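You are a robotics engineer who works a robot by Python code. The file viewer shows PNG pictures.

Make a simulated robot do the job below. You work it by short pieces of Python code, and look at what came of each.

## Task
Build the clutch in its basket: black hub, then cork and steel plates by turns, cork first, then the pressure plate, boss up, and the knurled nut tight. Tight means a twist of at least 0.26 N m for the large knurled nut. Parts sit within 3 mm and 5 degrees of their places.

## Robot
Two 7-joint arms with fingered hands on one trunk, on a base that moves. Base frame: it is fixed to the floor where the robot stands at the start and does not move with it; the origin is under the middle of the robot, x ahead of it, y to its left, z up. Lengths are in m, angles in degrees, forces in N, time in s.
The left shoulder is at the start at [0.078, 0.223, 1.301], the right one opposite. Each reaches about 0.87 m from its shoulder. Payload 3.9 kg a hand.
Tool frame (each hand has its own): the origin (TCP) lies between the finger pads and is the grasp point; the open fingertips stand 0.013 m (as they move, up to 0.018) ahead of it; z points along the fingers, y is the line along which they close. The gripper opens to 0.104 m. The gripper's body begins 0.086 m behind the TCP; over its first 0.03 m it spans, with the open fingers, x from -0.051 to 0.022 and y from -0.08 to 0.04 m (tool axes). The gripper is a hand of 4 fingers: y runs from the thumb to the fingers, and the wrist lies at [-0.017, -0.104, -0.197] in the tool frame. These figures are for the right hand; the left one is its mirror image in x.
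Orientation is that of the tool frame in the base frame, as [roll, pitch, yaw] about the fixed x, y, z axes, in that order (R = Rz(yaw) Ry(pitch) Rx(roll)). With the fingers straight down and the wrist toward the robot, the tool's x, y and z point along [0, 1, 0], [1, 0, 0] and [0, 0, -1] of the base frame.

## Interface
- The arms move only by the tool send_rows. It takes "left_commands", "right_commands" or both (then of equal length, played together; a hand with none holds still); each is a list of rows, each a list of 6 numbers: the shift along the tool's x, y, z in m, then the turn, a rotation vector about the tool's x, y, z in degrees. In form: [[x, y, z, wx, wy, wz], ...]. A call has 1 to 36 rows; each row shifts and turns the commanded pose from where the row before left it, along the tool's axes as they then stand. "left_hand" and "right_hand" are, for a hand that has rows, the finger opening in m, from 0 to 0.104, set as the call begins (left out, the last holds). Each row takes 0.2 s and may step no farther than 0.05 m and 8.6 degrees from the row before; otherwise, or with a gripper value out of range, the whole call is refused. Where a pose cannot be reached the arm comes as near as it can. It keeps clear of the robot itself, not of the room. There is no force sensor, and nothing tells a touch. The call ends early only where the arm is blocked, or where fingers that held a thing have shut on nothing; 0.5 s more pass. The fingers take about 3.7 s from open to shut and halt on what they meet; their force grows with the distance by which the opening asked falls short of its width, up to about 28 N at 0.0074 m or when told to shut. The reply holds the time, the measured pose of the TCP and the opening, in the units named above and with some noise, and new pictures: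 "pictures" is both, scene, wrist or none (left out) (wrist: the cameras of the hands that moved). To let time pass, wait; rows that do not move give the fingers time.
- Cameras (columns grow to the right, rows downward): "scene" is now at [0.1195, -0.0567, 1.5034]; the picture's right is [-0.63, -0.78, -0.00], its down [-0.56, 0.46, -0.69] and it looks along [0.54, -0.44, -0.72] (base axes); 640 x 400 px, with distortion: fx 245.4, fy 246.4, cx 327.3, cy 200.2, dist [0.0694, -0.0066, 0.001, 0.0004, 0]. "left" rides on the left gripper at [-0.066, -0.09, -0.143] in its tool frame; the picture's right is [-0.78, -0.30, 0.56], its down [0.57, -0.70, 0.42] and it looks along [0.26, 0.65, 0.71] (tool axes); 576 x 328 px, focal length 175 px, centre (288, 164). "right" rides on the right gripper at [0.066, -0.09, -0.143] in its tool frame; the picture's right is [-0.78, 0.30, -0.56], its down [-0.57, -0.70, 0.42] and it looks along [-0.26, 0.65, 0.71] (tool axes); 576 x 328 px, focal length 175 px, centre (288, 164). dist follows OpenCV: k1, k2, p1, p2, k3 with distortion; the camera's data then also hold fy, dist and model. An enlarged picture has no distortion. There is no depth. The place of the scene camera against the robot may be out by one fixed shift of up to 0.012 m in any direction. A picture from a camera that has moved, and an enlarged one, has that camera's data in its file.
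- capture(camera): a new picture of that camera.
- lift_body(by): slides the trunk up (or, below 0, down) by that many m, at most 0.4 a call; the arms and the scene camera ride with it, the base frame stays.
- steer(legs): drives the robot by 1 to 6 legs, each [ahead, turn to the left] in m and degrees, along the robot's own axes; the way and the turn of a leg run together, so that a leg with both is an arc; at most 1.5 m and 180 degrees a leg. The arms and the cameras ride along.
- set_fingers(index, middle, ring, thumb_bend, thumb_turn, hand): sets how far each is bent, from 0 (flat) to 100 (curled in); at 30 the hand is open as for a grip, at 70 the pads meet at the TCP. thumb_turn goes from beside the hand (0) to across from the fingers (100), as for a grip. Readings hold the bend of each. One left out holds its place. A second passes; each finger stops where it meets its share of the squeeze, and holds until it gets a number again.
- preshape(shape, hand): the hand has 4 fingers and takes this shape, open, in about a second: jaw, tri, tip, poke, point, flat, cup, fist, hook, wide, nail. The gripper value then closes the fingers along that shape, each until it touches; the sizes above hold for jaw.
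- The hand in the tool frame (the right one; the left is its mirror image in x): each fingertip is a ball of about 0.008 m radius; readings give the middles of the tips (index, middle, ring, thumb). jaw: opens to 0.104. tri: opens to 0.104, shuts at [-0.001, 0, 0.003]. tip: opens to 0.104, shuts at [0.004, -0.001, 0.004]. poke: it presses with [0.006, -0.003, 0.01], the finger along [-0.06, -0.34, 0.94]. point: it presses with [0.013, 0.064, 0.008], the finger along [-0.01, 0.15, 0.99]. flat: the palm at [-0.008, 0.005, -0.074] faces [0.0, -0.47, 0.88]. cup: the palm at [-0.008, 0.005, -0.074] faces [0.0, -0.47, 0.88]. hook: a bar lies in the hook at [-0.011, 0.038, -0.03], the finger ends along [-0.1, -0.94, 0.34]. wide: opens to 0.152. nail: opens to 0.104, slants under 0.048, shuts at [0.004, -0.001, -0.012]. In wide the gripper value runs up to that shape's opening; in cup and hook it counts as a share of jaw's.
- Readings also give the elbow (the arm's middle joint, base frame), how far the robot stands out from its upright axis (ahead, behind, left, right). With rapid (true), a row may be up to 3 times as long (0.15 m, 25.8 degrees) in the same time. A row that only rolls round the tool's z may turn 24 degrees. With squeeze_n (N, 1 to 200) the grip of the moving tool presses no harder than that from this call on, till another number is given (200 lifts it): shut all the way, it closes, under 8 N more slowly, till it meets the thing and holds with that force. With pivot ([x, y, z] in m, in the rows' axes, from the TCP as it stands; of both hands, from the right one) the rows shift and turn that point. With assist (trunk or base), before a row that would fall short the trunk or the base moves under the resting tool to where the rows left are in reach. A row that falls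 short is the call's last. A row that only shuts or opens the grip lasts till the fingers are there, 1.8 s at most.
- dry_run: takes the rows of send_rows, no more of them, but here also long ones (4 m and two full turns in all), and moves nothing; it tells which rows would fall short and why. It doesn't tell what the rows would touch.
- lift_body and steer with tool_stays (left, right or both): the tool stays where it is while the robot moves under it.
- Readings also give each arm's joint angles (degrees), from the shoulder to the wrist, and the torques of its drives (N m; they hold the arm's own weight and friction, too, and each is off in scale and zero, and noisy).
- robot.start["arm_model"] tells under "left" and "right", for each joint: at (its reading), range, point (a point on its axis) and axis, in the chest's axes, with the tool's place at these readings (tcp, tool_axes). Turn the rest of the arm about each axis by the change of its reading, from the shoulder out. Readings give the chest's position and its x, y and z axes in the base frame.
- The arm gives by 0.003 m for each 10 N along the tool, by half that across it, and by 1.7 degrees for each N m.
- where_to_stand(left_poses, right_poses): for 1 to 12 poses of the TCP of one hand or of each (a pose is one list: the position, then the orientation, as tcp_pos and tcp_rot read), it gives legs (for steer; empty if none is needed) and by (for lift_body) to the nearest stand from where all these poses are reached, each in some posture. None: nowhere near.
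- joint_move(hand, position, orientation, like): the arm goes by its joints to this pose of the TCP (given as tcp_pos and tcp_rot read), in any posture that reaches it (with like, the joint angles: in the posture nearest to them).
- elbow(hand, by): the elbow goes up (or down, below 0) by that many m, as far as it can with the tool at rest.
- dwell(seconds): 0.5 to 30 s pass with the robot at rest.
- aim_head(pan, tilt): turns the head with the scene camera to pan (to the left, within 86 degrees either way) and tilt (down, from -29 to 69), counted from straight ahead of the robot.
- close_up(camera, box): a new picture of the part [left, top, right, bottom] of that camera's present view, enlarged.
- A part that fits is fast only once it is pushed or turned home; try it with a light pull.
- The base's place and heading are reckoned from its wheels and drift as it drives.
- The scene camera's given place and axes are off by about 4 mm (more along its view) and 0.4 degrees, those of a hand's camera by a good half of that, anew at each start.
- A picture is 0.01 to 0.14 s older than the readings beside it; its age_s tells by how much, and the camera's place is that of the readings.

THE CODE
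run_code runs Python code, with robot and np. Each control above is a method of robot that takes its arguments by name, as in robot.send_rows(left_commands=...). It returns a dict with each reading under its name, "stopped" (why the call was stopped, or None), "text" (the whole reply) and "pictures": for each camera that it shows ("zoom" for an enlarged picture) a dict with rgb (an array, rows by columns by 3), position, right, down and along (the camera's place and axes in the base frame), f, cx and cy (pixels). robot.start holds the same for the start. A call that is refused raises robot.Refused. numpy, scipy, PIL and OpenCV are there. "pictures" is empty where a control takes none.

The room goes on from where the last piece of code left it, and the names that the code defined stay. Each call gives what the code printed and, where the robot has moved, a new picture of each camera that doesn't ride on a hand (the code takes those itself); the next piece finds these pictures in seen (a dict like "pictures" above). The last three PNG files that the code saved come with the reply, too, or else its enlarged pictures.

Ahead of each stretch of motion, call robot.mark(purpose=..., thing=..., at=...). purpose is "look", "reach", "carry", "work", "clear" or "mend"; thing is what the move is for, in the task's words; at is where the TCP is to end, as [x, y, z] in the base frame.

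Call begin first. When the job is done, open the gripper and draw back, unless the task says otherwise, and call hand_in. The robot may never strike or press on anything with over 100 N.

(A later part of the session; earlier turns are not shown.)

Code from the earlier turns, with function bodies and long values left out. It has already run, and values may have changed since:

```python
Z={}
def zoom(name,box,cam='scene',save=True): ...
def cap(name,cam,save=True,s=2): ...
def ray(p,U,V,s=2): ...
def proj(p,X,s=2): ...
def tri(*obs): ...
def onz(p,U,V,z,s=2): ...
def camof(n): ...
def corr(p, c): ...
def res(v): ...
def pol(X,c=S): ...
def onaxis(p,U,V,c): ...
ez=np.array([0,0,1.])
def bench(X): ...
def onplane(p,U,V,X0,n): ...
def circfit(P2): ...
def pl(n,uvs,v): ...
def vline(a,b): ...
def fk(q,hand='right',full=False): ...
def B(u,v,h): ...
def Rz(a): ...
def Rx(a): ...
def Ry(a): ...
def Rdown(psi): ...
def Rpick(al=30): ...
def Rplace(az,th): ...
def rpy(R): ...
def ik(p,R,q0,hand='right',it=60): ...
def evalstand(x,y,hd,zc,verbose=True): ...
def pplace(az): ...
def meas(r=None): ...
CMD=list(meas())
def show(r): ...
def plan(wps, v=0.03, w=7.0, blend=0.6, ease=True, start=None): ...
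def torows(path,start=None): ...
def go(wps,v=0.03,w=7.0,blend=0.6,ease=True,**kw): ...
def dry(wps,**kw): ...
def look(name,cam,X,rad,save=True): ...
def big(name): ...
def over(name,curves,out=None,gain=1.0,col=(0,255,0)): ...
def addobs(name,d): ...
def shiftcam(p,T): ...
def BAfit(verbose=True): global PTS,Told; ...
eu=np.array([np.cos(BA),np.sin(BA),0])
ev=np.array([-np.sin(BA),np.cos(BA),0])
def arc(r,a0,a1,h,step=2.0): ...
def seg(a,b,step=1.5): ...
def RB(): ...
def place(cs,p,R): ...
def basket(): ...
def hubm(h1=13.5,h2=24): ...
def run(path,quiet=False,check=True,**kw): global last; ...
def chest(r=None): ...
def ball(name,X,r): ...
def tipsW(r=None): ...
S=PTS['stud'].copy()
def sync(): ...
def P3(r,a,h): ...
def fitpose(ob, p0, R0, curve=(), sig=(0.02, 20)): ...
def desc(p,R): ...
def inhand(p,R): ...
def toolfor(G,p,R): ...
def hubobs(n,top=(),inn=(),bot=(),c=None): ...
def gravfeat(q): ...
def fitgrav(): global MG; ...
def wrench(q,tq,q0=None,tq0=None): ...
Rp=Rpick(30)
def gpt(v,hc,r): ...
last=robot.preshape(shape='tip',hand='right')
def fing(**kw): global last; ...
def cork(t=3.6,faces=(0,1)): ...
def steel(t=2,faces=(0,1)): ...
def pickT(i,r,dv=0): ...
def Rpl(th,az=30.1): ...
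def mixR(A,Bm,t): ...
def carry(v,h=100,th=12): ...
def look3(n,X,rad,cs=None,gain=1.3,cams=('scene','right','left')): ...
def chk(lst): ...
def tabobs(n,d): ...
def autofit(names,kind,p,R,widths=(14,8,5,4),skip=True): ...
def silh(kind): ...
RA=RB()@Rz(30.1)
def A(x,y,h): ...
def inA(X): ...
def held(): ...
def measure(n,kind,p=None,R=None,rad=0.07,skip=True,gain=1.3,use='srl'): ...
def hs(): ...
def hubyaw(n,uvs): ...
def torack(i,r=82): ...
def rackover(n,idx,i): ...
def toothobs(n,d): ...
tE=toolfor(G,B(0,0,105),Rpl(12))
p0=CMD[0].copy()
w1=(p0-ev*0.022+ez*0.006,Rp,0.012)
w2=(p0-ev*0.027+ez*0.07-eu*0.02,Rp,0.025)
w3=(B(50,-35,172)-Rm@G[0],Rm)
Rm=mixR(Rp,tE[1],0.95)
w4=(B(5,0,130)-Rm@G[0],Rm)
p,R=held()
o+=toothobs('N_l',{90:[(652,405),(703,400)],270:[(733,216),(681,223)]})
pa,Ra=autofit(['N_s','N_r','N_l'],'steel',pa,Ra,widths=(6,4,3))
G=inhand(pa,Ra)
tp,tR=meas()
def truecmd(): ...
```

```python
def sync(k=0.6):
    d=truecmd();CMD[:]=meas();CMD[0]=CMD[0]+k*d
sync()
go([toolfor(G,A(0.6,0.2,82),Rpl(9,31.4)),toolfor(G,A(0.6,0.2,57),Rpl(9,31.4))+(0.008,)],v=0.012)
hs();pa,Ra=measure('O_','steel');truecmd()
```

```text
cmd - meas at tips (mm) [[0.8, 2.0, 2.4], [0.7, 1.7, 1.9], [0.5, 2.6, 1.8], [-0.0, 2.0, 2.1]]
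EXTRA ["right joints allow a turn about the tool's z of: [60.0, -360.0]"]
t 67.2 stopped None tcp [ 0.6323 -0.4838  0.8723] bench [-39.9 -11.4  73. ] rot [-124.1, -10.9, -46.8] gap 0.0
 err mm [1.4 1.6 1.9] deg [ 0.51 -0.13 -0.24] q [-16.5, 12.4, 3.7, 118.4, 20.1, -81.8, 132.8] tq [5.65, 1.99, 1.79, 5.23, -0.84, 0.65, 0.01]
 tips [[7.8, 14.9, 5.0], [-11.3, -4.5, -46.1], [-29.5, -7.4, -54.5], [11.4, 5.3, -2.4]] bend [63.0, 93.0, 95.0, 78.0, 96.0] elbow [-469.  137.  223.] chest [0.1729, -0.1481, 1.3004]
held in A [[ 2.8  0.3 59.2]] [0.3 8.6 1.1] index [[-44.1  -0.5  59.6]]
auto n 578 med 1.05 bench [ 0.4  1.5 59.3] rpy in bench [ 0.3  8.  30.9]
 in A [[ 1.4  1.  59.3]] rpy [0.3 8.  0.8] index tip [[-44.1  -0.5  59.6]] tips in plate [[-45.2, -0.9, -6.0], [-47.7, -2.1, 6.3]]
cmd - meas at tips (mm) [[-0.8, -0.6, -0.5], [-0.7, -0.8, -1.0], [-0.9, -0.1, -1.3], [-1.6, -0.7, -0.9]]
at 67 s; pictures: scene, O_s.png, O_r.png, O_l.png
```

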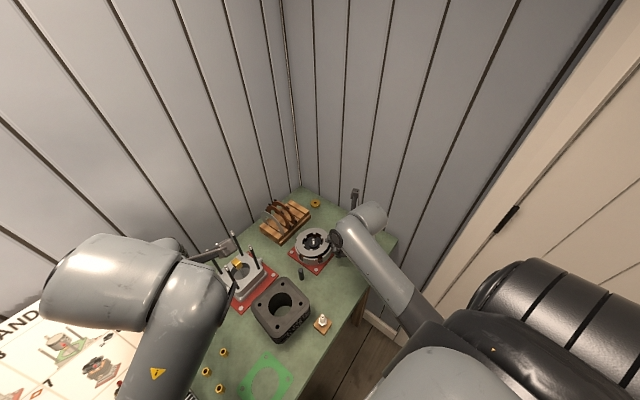

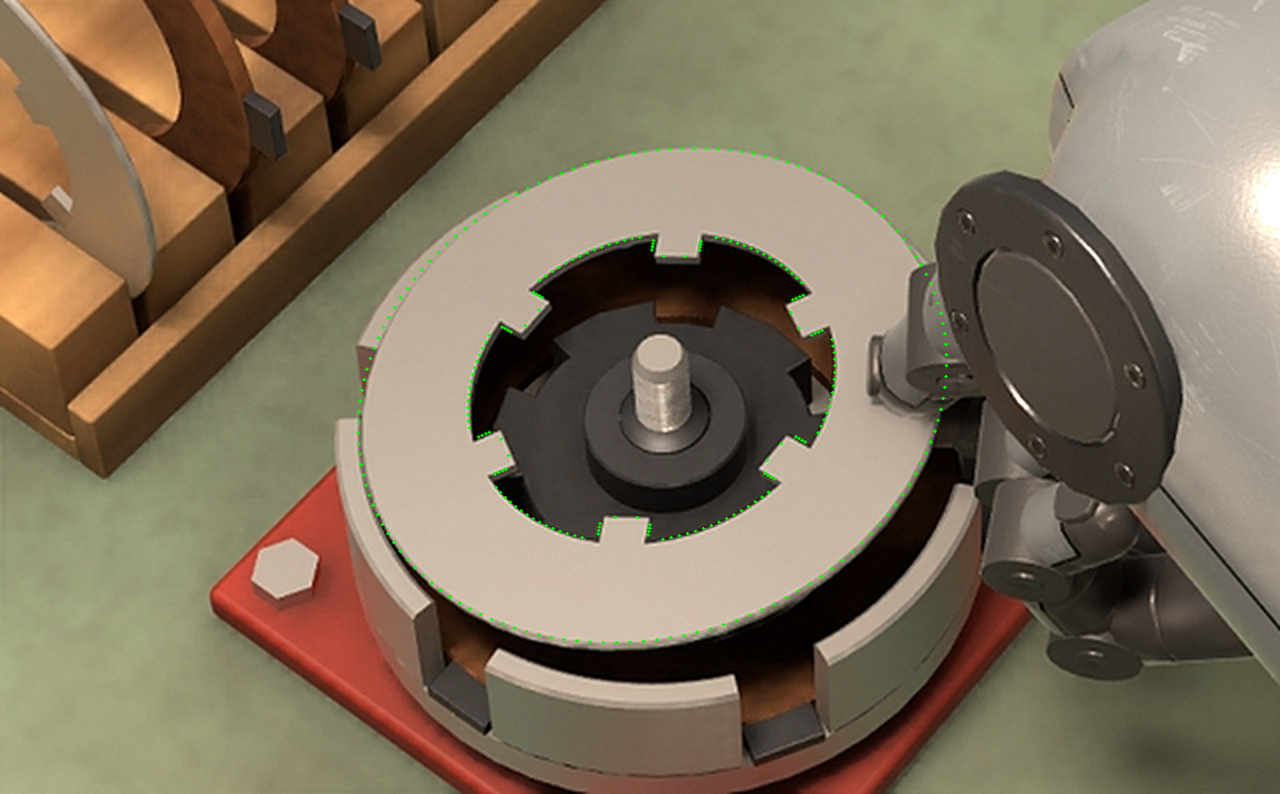

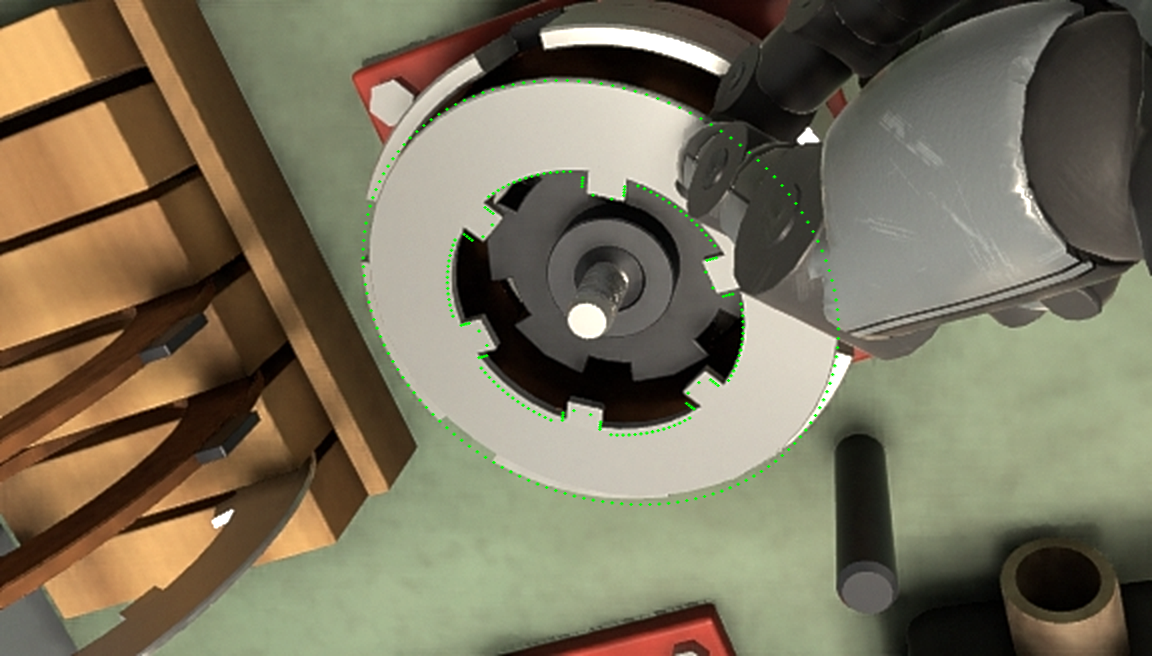

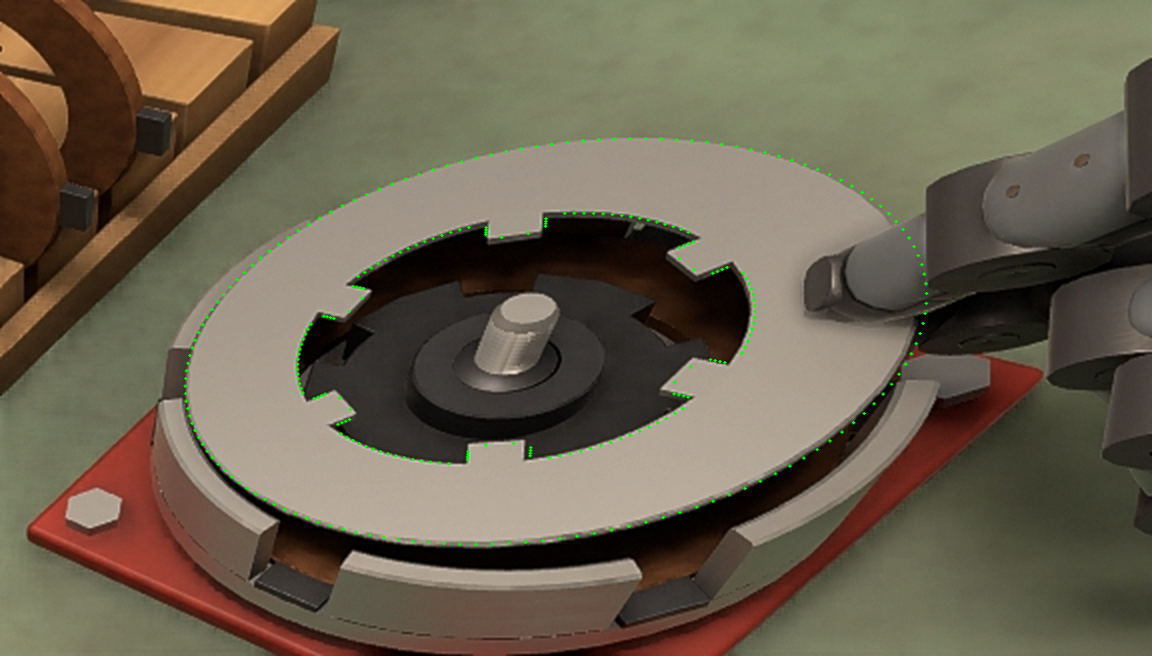

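```python
def anchor(n,uv,X=None):
    X=S if X is None else X
    c,d=ray(n,*uv);e=(X-c)-d*((X-c)@d);Z[n]=dict(Z[n]);Z[n]['position']=Z[n]['position']+e;print(n,'shift',(RA.T@e*1000).round(1))
def A(x,y,h): return B(0,0,h)+RA@np.array([x,y,0])/1000
def refit(n,kind,p,R,widths=(8,5,4,3),skip=True,use='srl'):
    p,R=autofit([n+c for c in use],kind,p,R,widths=widths,skip=skip)
    print(' in A',inA(p).round(1),'rpy',rpy(RA.T@R).round(1),'index tip',inA(tipsW()[0]).round(1),'tips in plate',((tipsW()[[0,3]]-p)@R*1000).round(1).tolist());return p,R
anchor('O_s',(659.5,354));anchor('O_r',(587.5,320.5));anchor('O_l',(528,311))
refit('O_','steel',pa,Ra,use='sr');refit('O_','steel',pa,Ra,use='lr')
pa,Ra=refit('O_','steel',pa,Ra)
```

```text
O_s shift [ 0.3  0.5 -0.3]
O_r shift [ 0.3 -0.8  0.1]
O_l shift [ 0.4  0.4 -0.4]
auto n 356 med 0.96 bench [ 1.4  1.5 57.7] rpy in bench [-0.6  7.1 31.7]
 in A [[ 1.9  0.6 57.7]] rpy [-0.6  7.1  1.6] index tip [[-44.4  -0.4  59.6]] tips in plate [[-46.3, 0.3, -3.9], [-48.6, -1.0, 8.5]]
auto n 363 med 0.91 bench [ 1.3  1.4 58.3] rpy in bench [ 0.3  7.4 31.6]
 in A [[ 1.9  0.5 58.3]] rpy [0.3 7.4 1.5] index tip [[-44.4  -0.4  59.6]] tips in plate [[-46.1, 0.3, -4.6], [-48.5, -0.9, 7.7]]
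auto n 513 med 1.04 bench [ 1.2  1.4 58. ] rpy in bench [-0.1  7.1 31.7]
 in A [[ 1.8  0.7 58. ]] rpy [-0.1  7.1  1.6] index tip [[-44.4  -0.4  59.6]] tips in plate [[-46.0, 0.2, -4.2], [-48.4, -1.0, 8.2]]
at 67 s; pictures: none, as the robot has not moved
```

```python
G=inhand(pa,Ra);sync(0.3)
go([toolfor(G,A(0.4,0.2,56.5),Rpl(7.5,31.4))+(0.002,),toolfor(G,A(0.4,0.2,38),Rpl(8,31.4))],v=0.004)
hs();look3('O_',B(-15,-8,40),0.07)
```

```text
cmd - meas at tips (mm) [[-0.8, -0.6, -0.5], [-0.7, -0.8, -1.0], [-0.9, -0.1, -1.3], [-1.6, -0.7, -0.9]]
EXTRA ["right joints allow a turn about the tool's z of: [70.0, -360.0]"]
t 69.1 stopped None tcp [ 0.6313 -0.485   0.8519] bench [-41.2 -12.4  52.6] rot [-125.1, -10.9, -46.6] gap 0.0019
 err mm [-0.4 -0.3 -1. ] deg [-0.09 -0.01  0.31] q [-16.5, 12.8, 2.6, 115.5, 19.3, -79.3, 132.9] tq [5.02, 2.06, 1.32, 4.67, -0.51, 0.42, -0.08]
 tips [[6.4, 3.2, 1.4], [-11.3, -4.5, -46.1], [-29.5, -7.4, -54.5], [5.1, -14.0, 5.1]] bend [72.0, 93.0, 95.0, 70.0, 98.0] elbow [-473.  137.  225.] chest [0.1725, -0.1481, 1.3005]
held in A [[-0.1  0.5 36.9]] [-0.1  8.1  1.6] index [[-42.5   3.   50.4]]
at 69 s; pictures: scene, O_s.png, O_r.png, O_l.png
```

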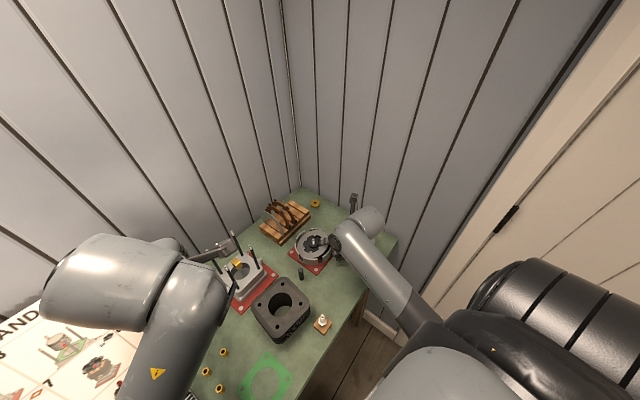

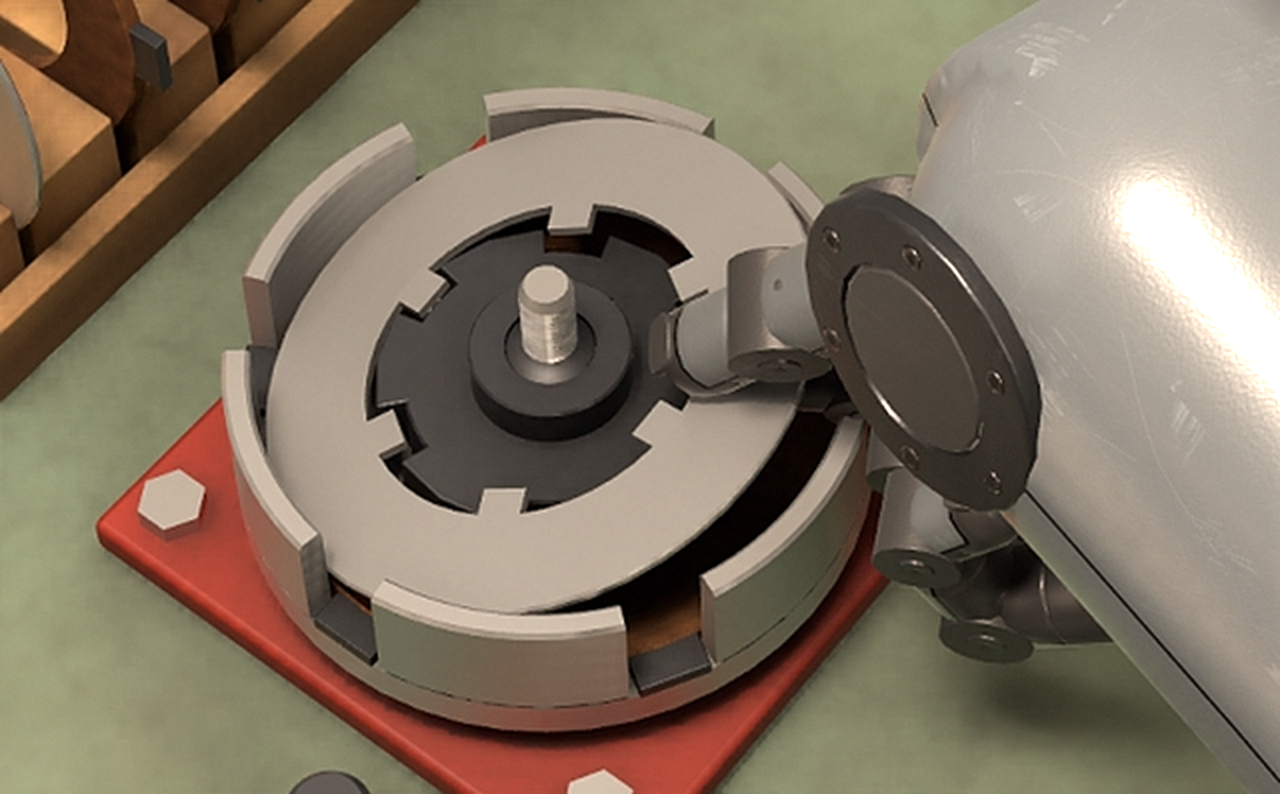

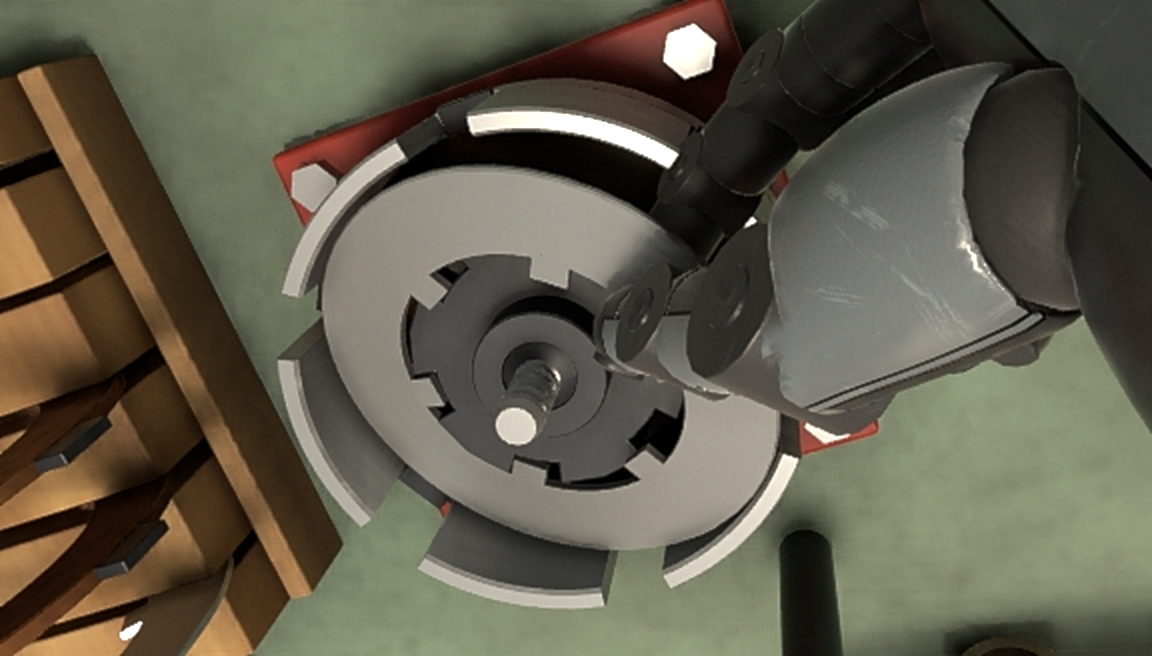

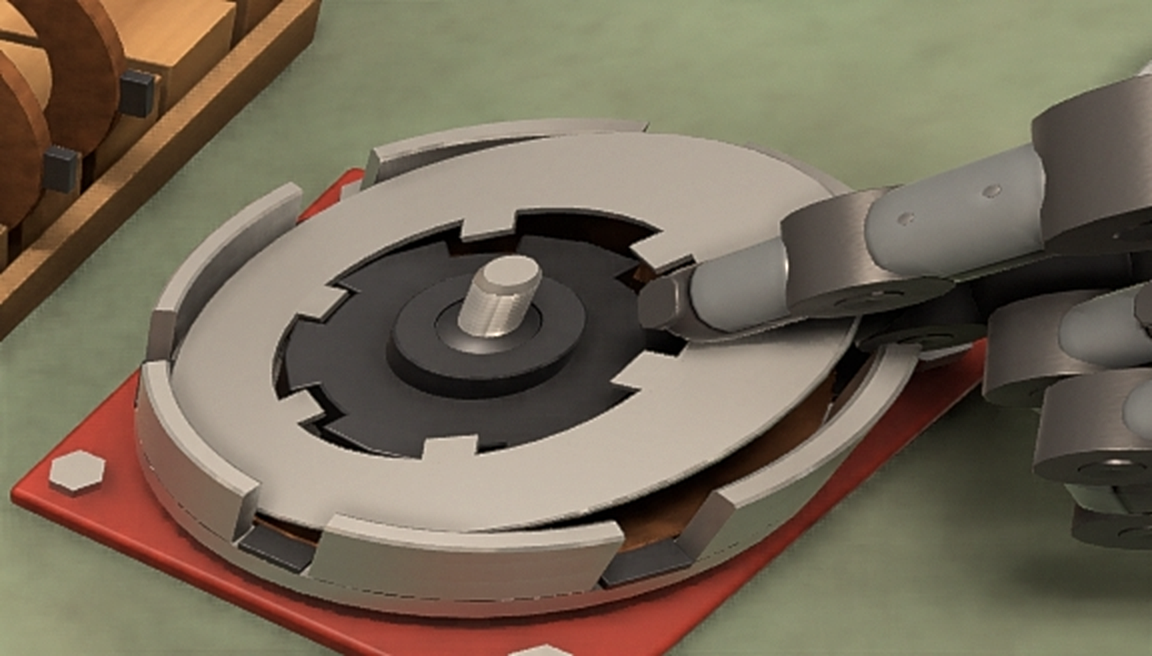

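```python
tp,tR=meas()
X=onplane('O_r',680,180,tp+tR[:,0]*0.017,tR[:,0])-tR[:,0]*0.0088;print('DIP',((X-tp)@tR*1000).round(1),inA(X).round(1))
anchor('O_s',(545,284));anchor('O_r',(515.5,425.5));anchor('O_l',(511,271))
o=toothobs('O_s',{270:[(590,228),(550,228)],330:[(446,282),(418,312)],30:[(394,409),(405,441)],90:[(484,487),(526,488)],150:[(633,434),(661,399)]})
o+=toothobs('O_r',{210:[(565,289),(529,281)],270:[(446,290),(429,310)]})
o+=toothobs('O_l',{90:[(426,439),(477,434)],270:[(512,230),(461,236)]})
pa,Ra=fitpose(o,A(0,0,43),Rpl(15));print(inA(pa),rpy(RA.T@Ra),((tipsW()[[0,3]]-pa)@Ra*1000).round(1))
look('O_r2','right',A(-55,0,48),0.025,save=False);over('O_r2',[],gain=2.5)
look('O_l2','left',A(-55,0,48),0.025,save=False);over('O_l2',[],gain=2.2)
```

```text
DIP [  8.2   3.3 -20. ] [[-60.    3.4  62.7]]
O_s shift [ 0.1  0.7 -0.5]
O_r shift [ 0.7 -1.7  0.2]
O_l shift [ 0.4  0.6 -0.5]
fit rms px 2.54 max 6.0
[[ 1.8023  1.0739 45.1454]] [-0.8597 18.6417 -2.4909] [[-43.7   0.2  -9.2]
 [-35.3   4.1   5.8]]
at 69 s; pictures: O_r2.png, O_l2.png
```

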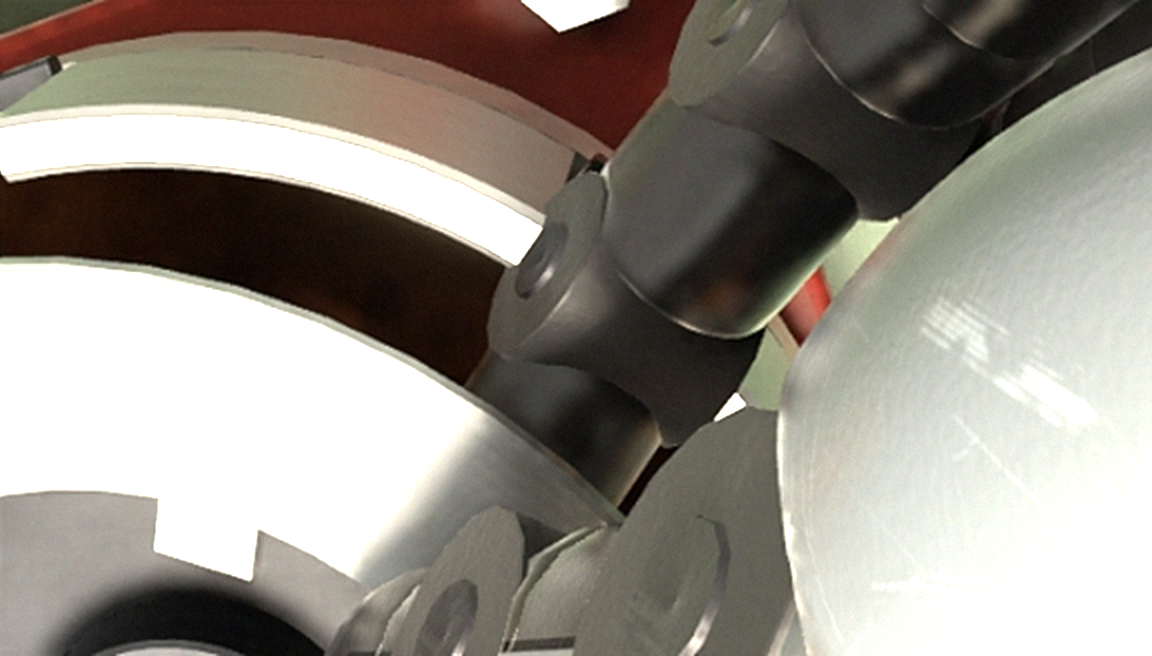

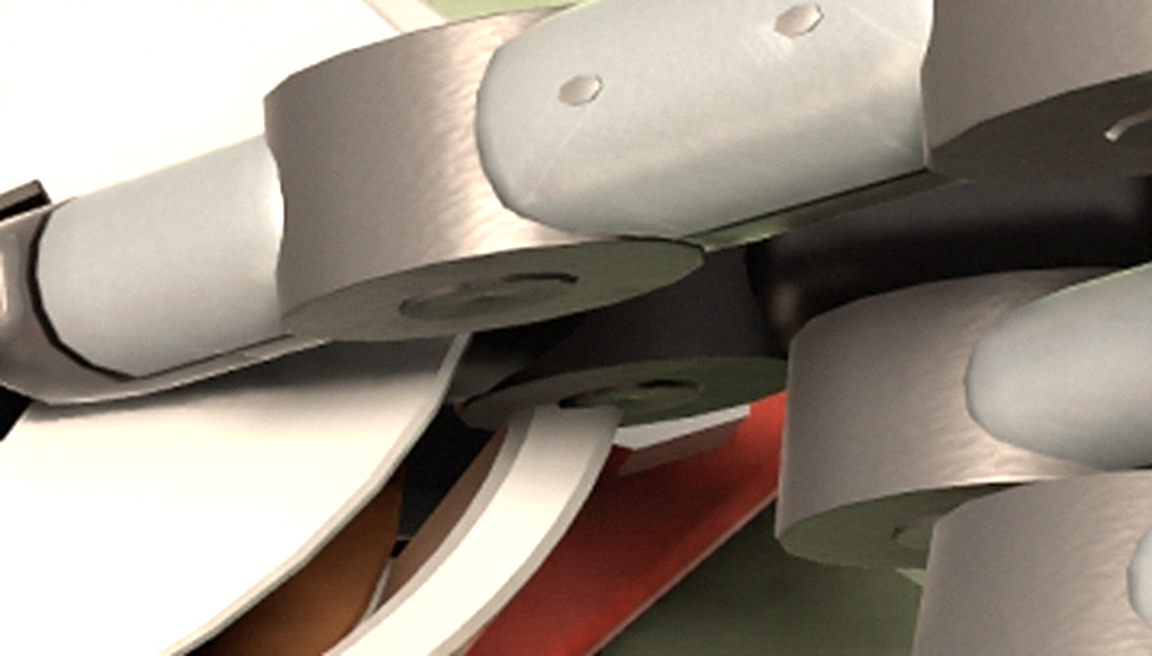

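```python
pa,Ra=refit('O_','steel',pa,Ra,widths=(4,3))
for c in('scene','right','left'):
    n='P_'+c[0];look(n,c,A(0,0,42),0.036,save=False);over(n,[],gain=1.9)
```

```text
auto n 542 med 0.99 bench [ 1.1  1.9 44.8] rpy in bench [-1.  18.2 27.9]
 in A [[ 1.9  1.  44.8]] rpy [-1.  18.2 -2.2] index tip [[-42.5   3.   50.4]] tips in plate [[-43.9, 0.4, -8.6], [-35.4, 4.3, 6.4]]
at 69 s; pictures: P_s.png, P_r.png, P_l.png
```

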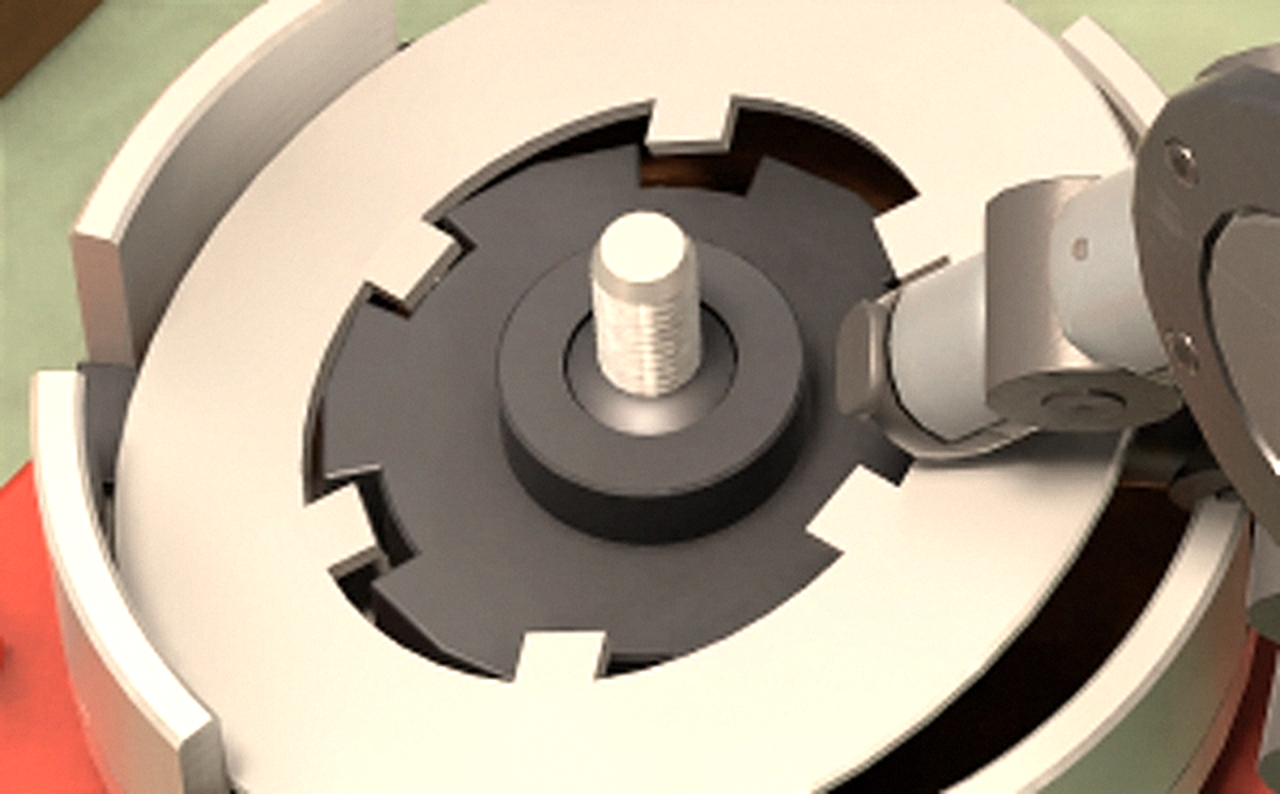

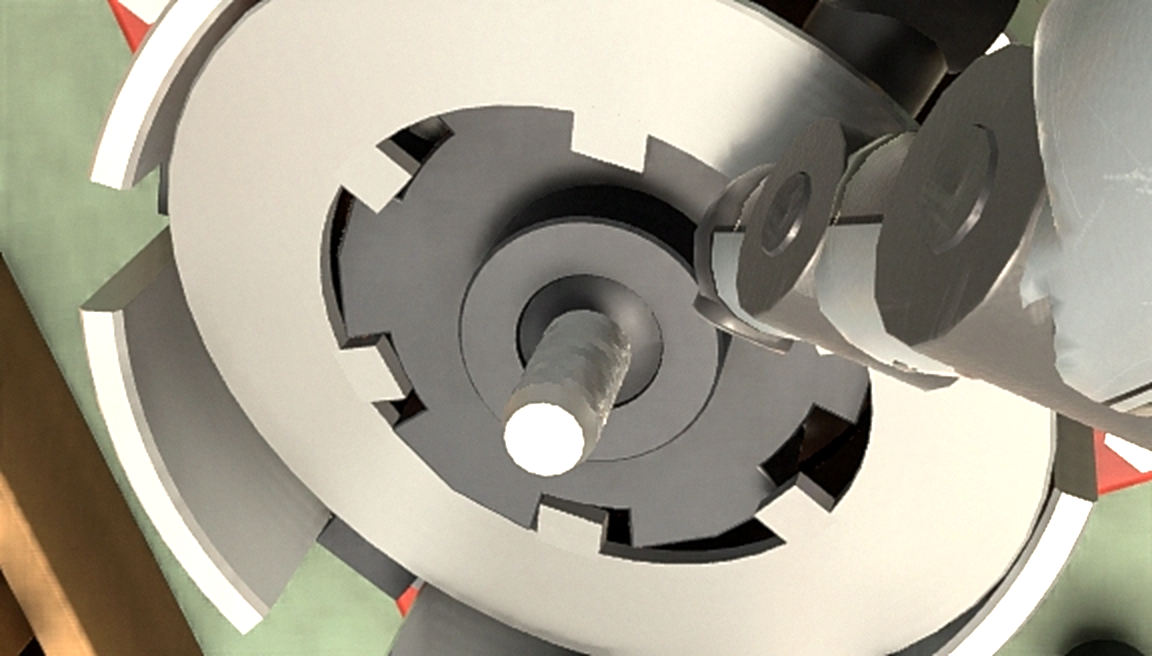

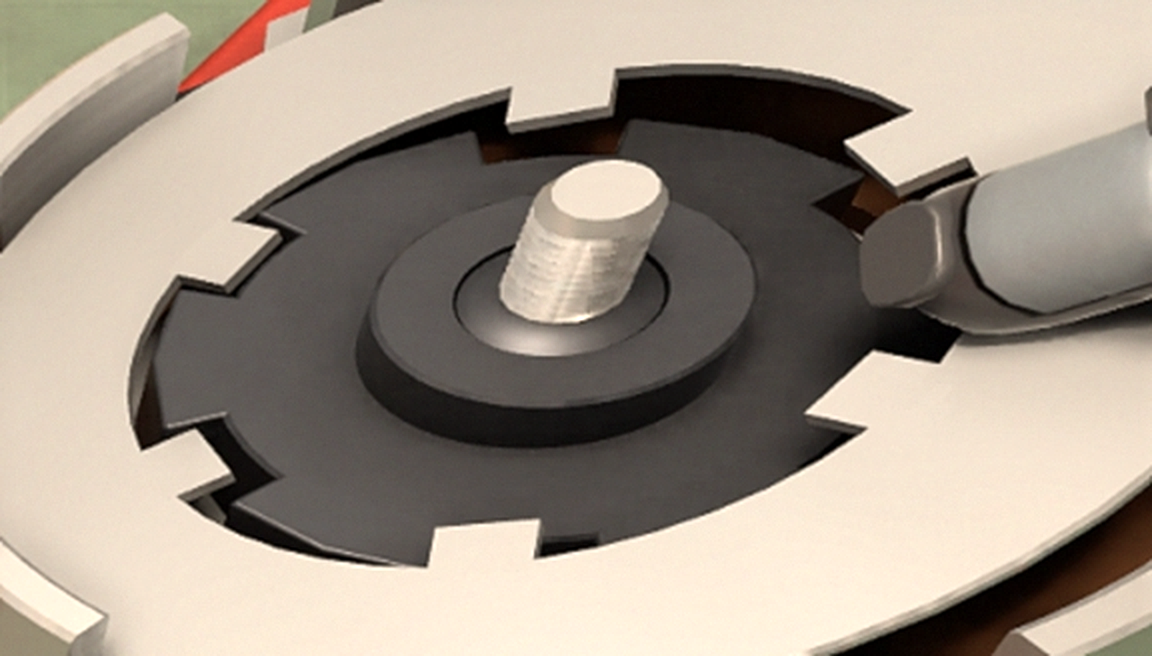

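```python
hubyaw('P_s',[(638,143),(765,155),(437,218),(368,301),(326,477),(374,583)])
fing(index=66,thumb_bend=73)
for c in('scene','right','left'):
    n='P_'+c[0];look(n,c,A(-10,0,42),0.06,save=False);over(n,[],gain=1.4)
print(inA(tipsW()[[0,3]]))
```

```text
P_s [-0.  -1.2] 32.5 [ 13.1  -9.6  -8.3  12.4 -10.6  12.5] yaw 1.58
t 70.4 stopped None tcp [ 0.6296 -0.485   0.8537] bench [-42.8 -12.   54.4] rot [-125.1, -10.8, -46.8] gap 0.0145
 err mm [-2.1 -0.3  0.8] deg [-0.02  0.06  0.11] q [-16.5, 12.8, 2.6, 115.3, 19.3, -79.4, 133.0] tq [6.98, 3.04, 2.63, 5.32, -1.23, 1.19, 0.03]
 tips [[8.4, 16.2, 4.4], [-11.3, -4.5, -46.1], [-29.5, -7.4, -54.5], [0.4, -12.0, 3.8]] bend [63.0, 93.0, 95.0, 70.0, 100.0] elbow [-470.  138.  225.] chest [0.1725, -0.1478, 1.3005]
[[-48.7307  -0.1341  40.4393]
 [-33.0772  12.2024  61.9423]]
at 71 s; pictures: scene, P_s.png, P_r.png, P_l.png
```

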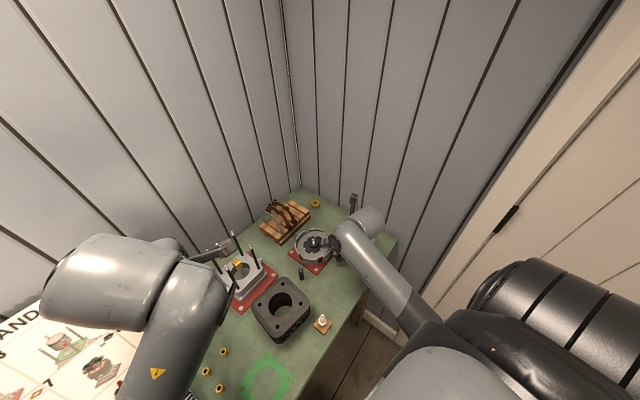

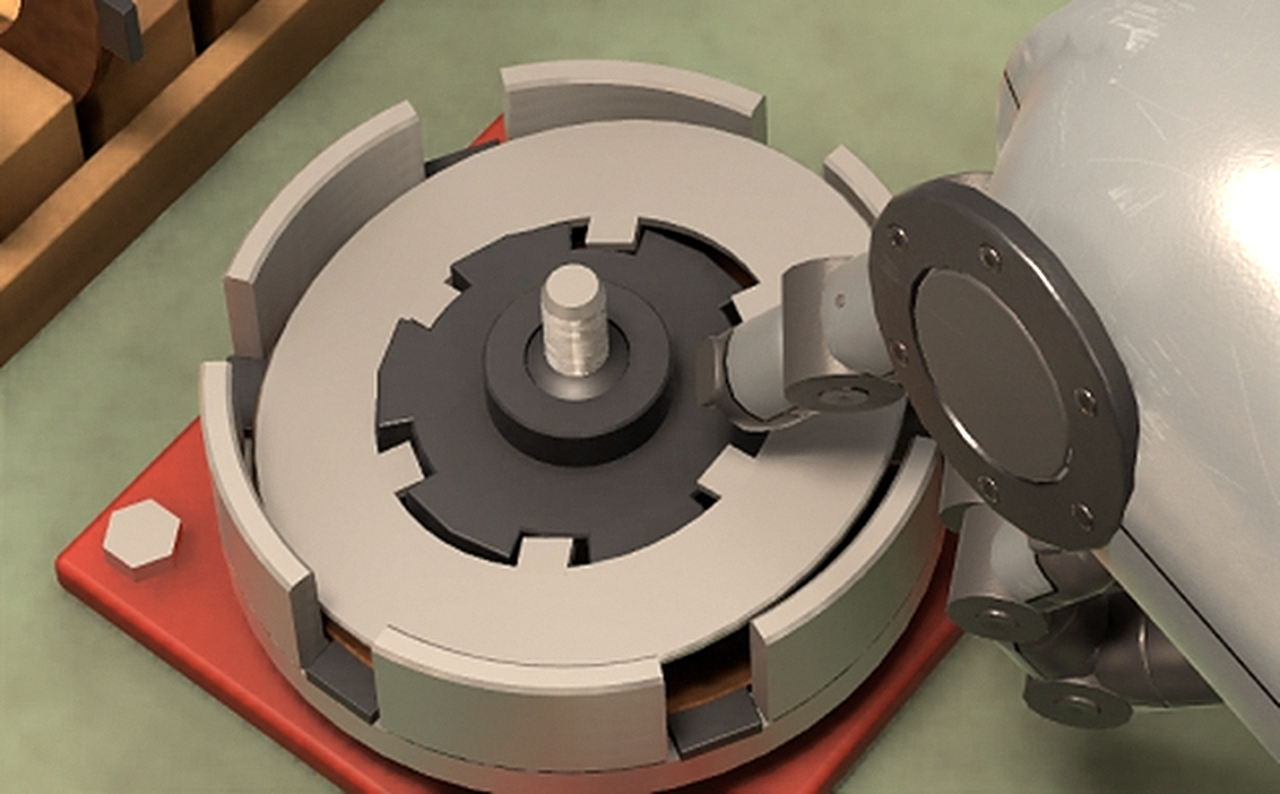

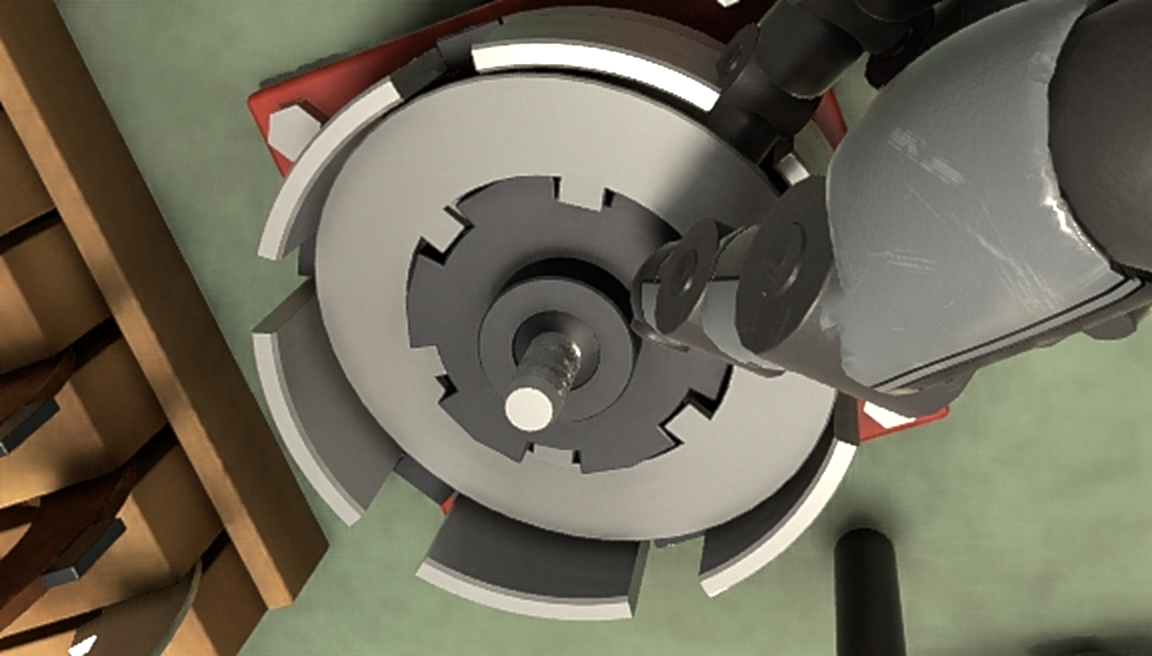

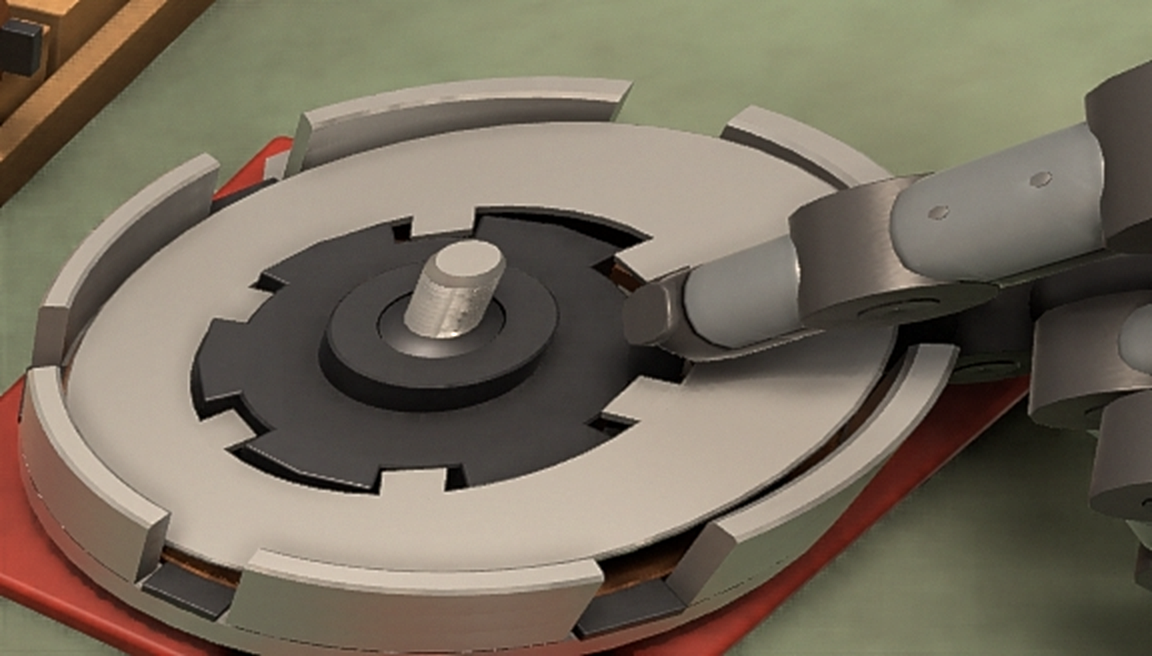

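```python
p0=CMD[0].copy()
robot.mark(purpose='clear',thing='steel plate',at=list(p0-RA[:,0]*0.027))
go([(p0-RA[:,0]*0.027,CMD[1])],v=0.005)
print(inA(tipsW()[[0,3]]))
for c in('scene','right','left'):
    n='P_'+c[0];look(n,c,A(-10,0,36),0.06,save=False);over(n,[],gain=1.3)
```

```text
EXTRA ["right joints allow a turn about the tool's z of: [70.0, -360.0]"]
t 72.5 stopped None tcp [ 0.6135 -0.5038  0.8504] bench [-62.7 -26.8  51.1] rot [-125.0, -11.0, -46.7] gap 0.0011
 err mm [ 1.6 -0.7 -2.5] deg [-0.09 -0.15  0.23] q [-19.3, 13.4, 5.2, 116.7, 21.7, -78.7, 130.3] tq [4.22, 2.9, 1.73, 4.81, -0.81, 0.49, -0.02]
 tips [[8.1, 11.8, 2.1], [-11.3, -4.5, -46.1], [-29.5, -7.4, -54.5], [8.0, -4.1, 1.9]] bend [69.0, 93.0, 95.0, 73.0, 97.0] elbow [-486.  136.  226.] chest [0.1728, -0.1481, 1.3005]
[[-72.6427  -1.7806  41.9445]
 [-63.7065   0.8918  54.8232]]
at 73 s; pictures: scene, P_s.png, P_r.png, P_l.png
```

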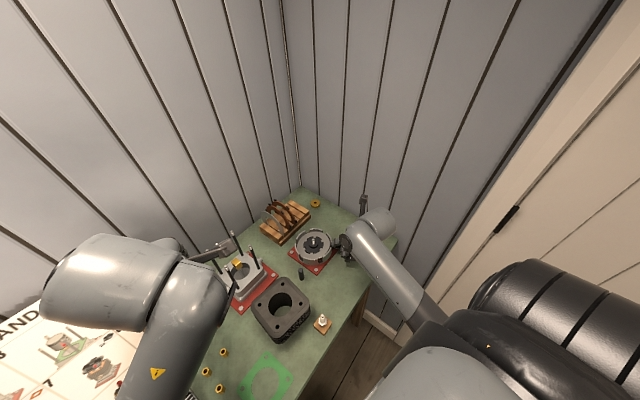

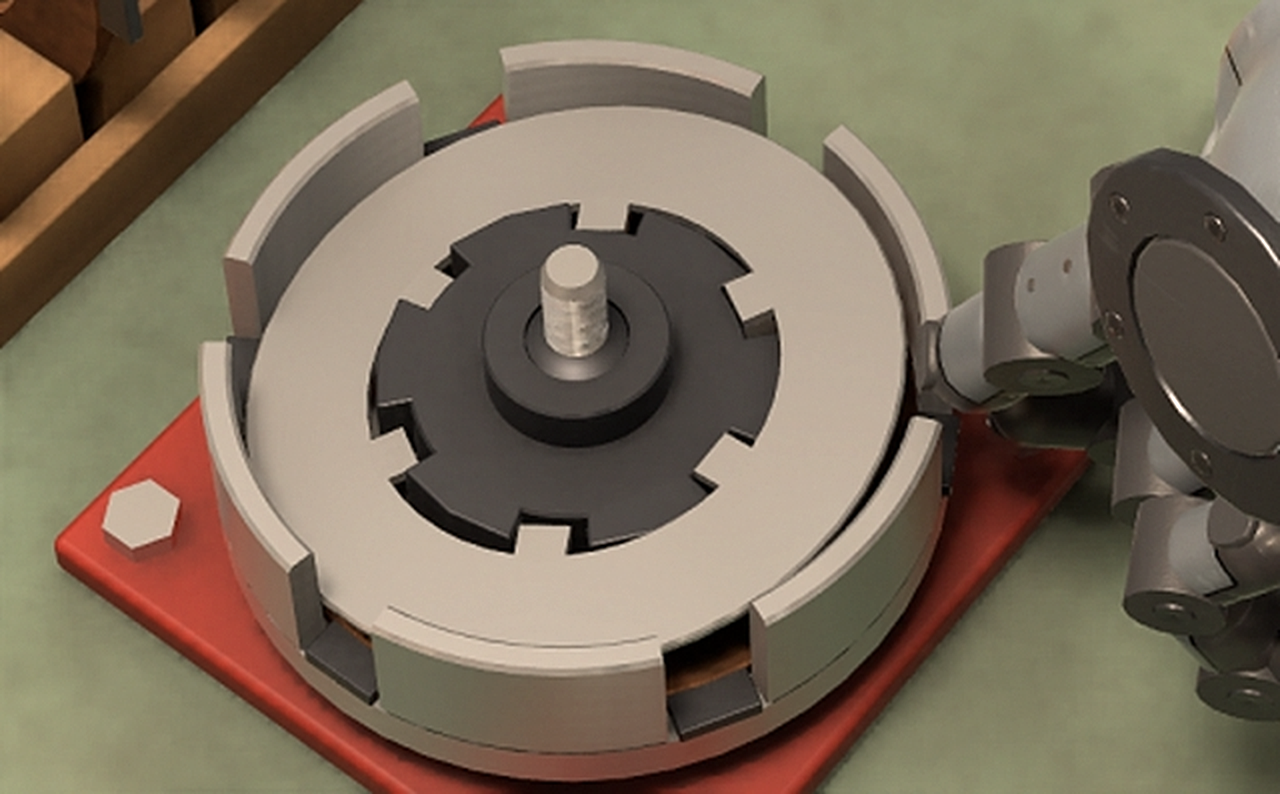

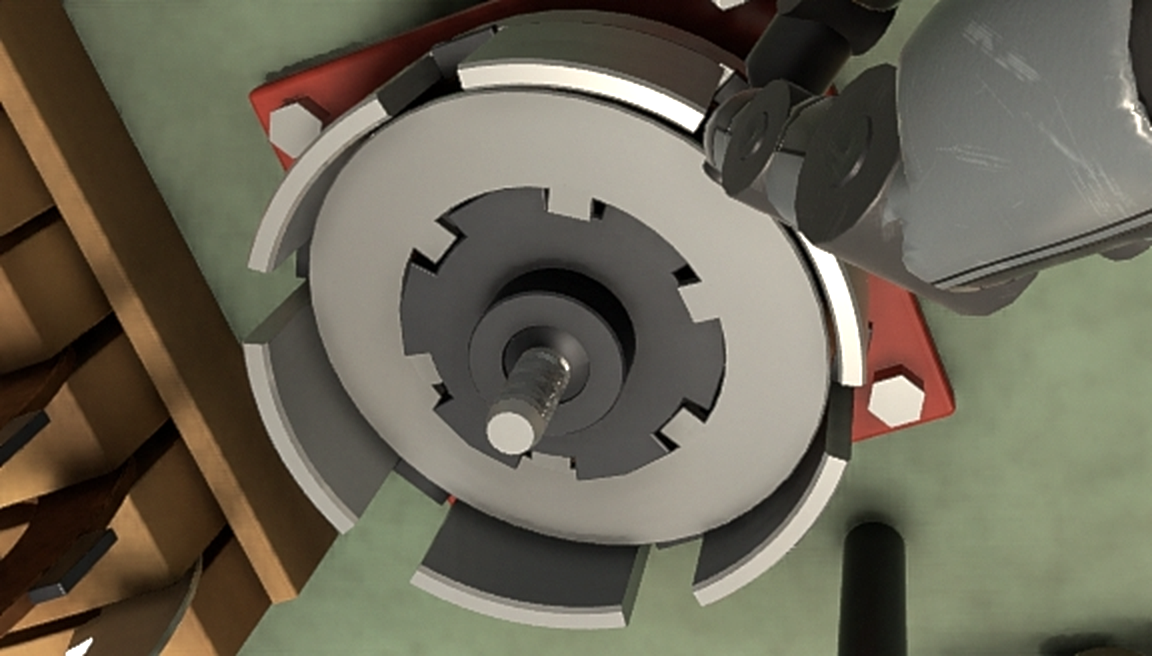

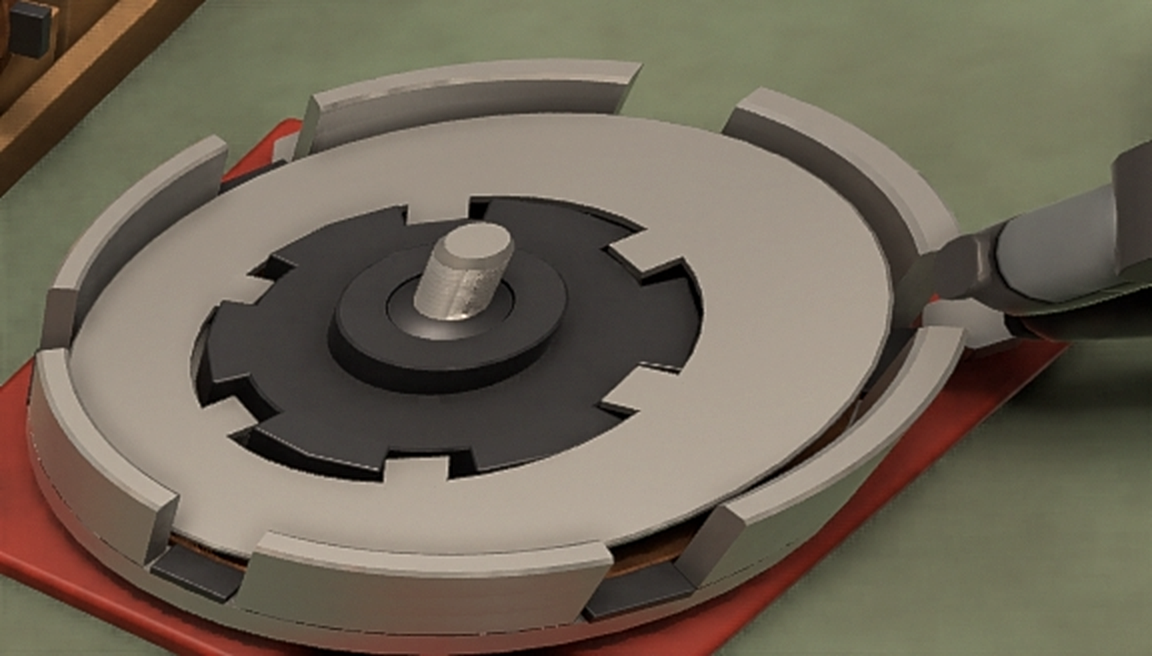

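```python
anchor('P_s',(573,266));anchor('P_r',(510.5,433));anchor('P_l',(476.5,241))
pa,Ra=refit('P_','steel',A(1,0,35.5),Rpl(7.5,31.5),skip=False)
for c in('scene','right','left'):
    n='Q_'+c[0];look(n,c,A(-10,0,38),0.034,save=False);over(n,[],gain=1.6)
```

```text
P_s shift [ 0.4  0.7 -0.4]
P_r shift [0.7 0.1 0.6]
P_l shift [ 0.2  0.7 -0.6]
auto n 620 med 0.96 bench [ 0.9  0.5 35.8] rpy in bench [ 0.3  8.6 30.8]
 in A [[ 1.1  0.  35.8]] rpy [0.3 8.6 0.7] index tip [[-72.6  -1.8  41.9]] tips in plate [[-73.8, -0.9, -4.9], [-66.9, 1.8, 9.1]]
at 73 s; pictures: Q_s.png, Q_r.png, Q_l.png
```

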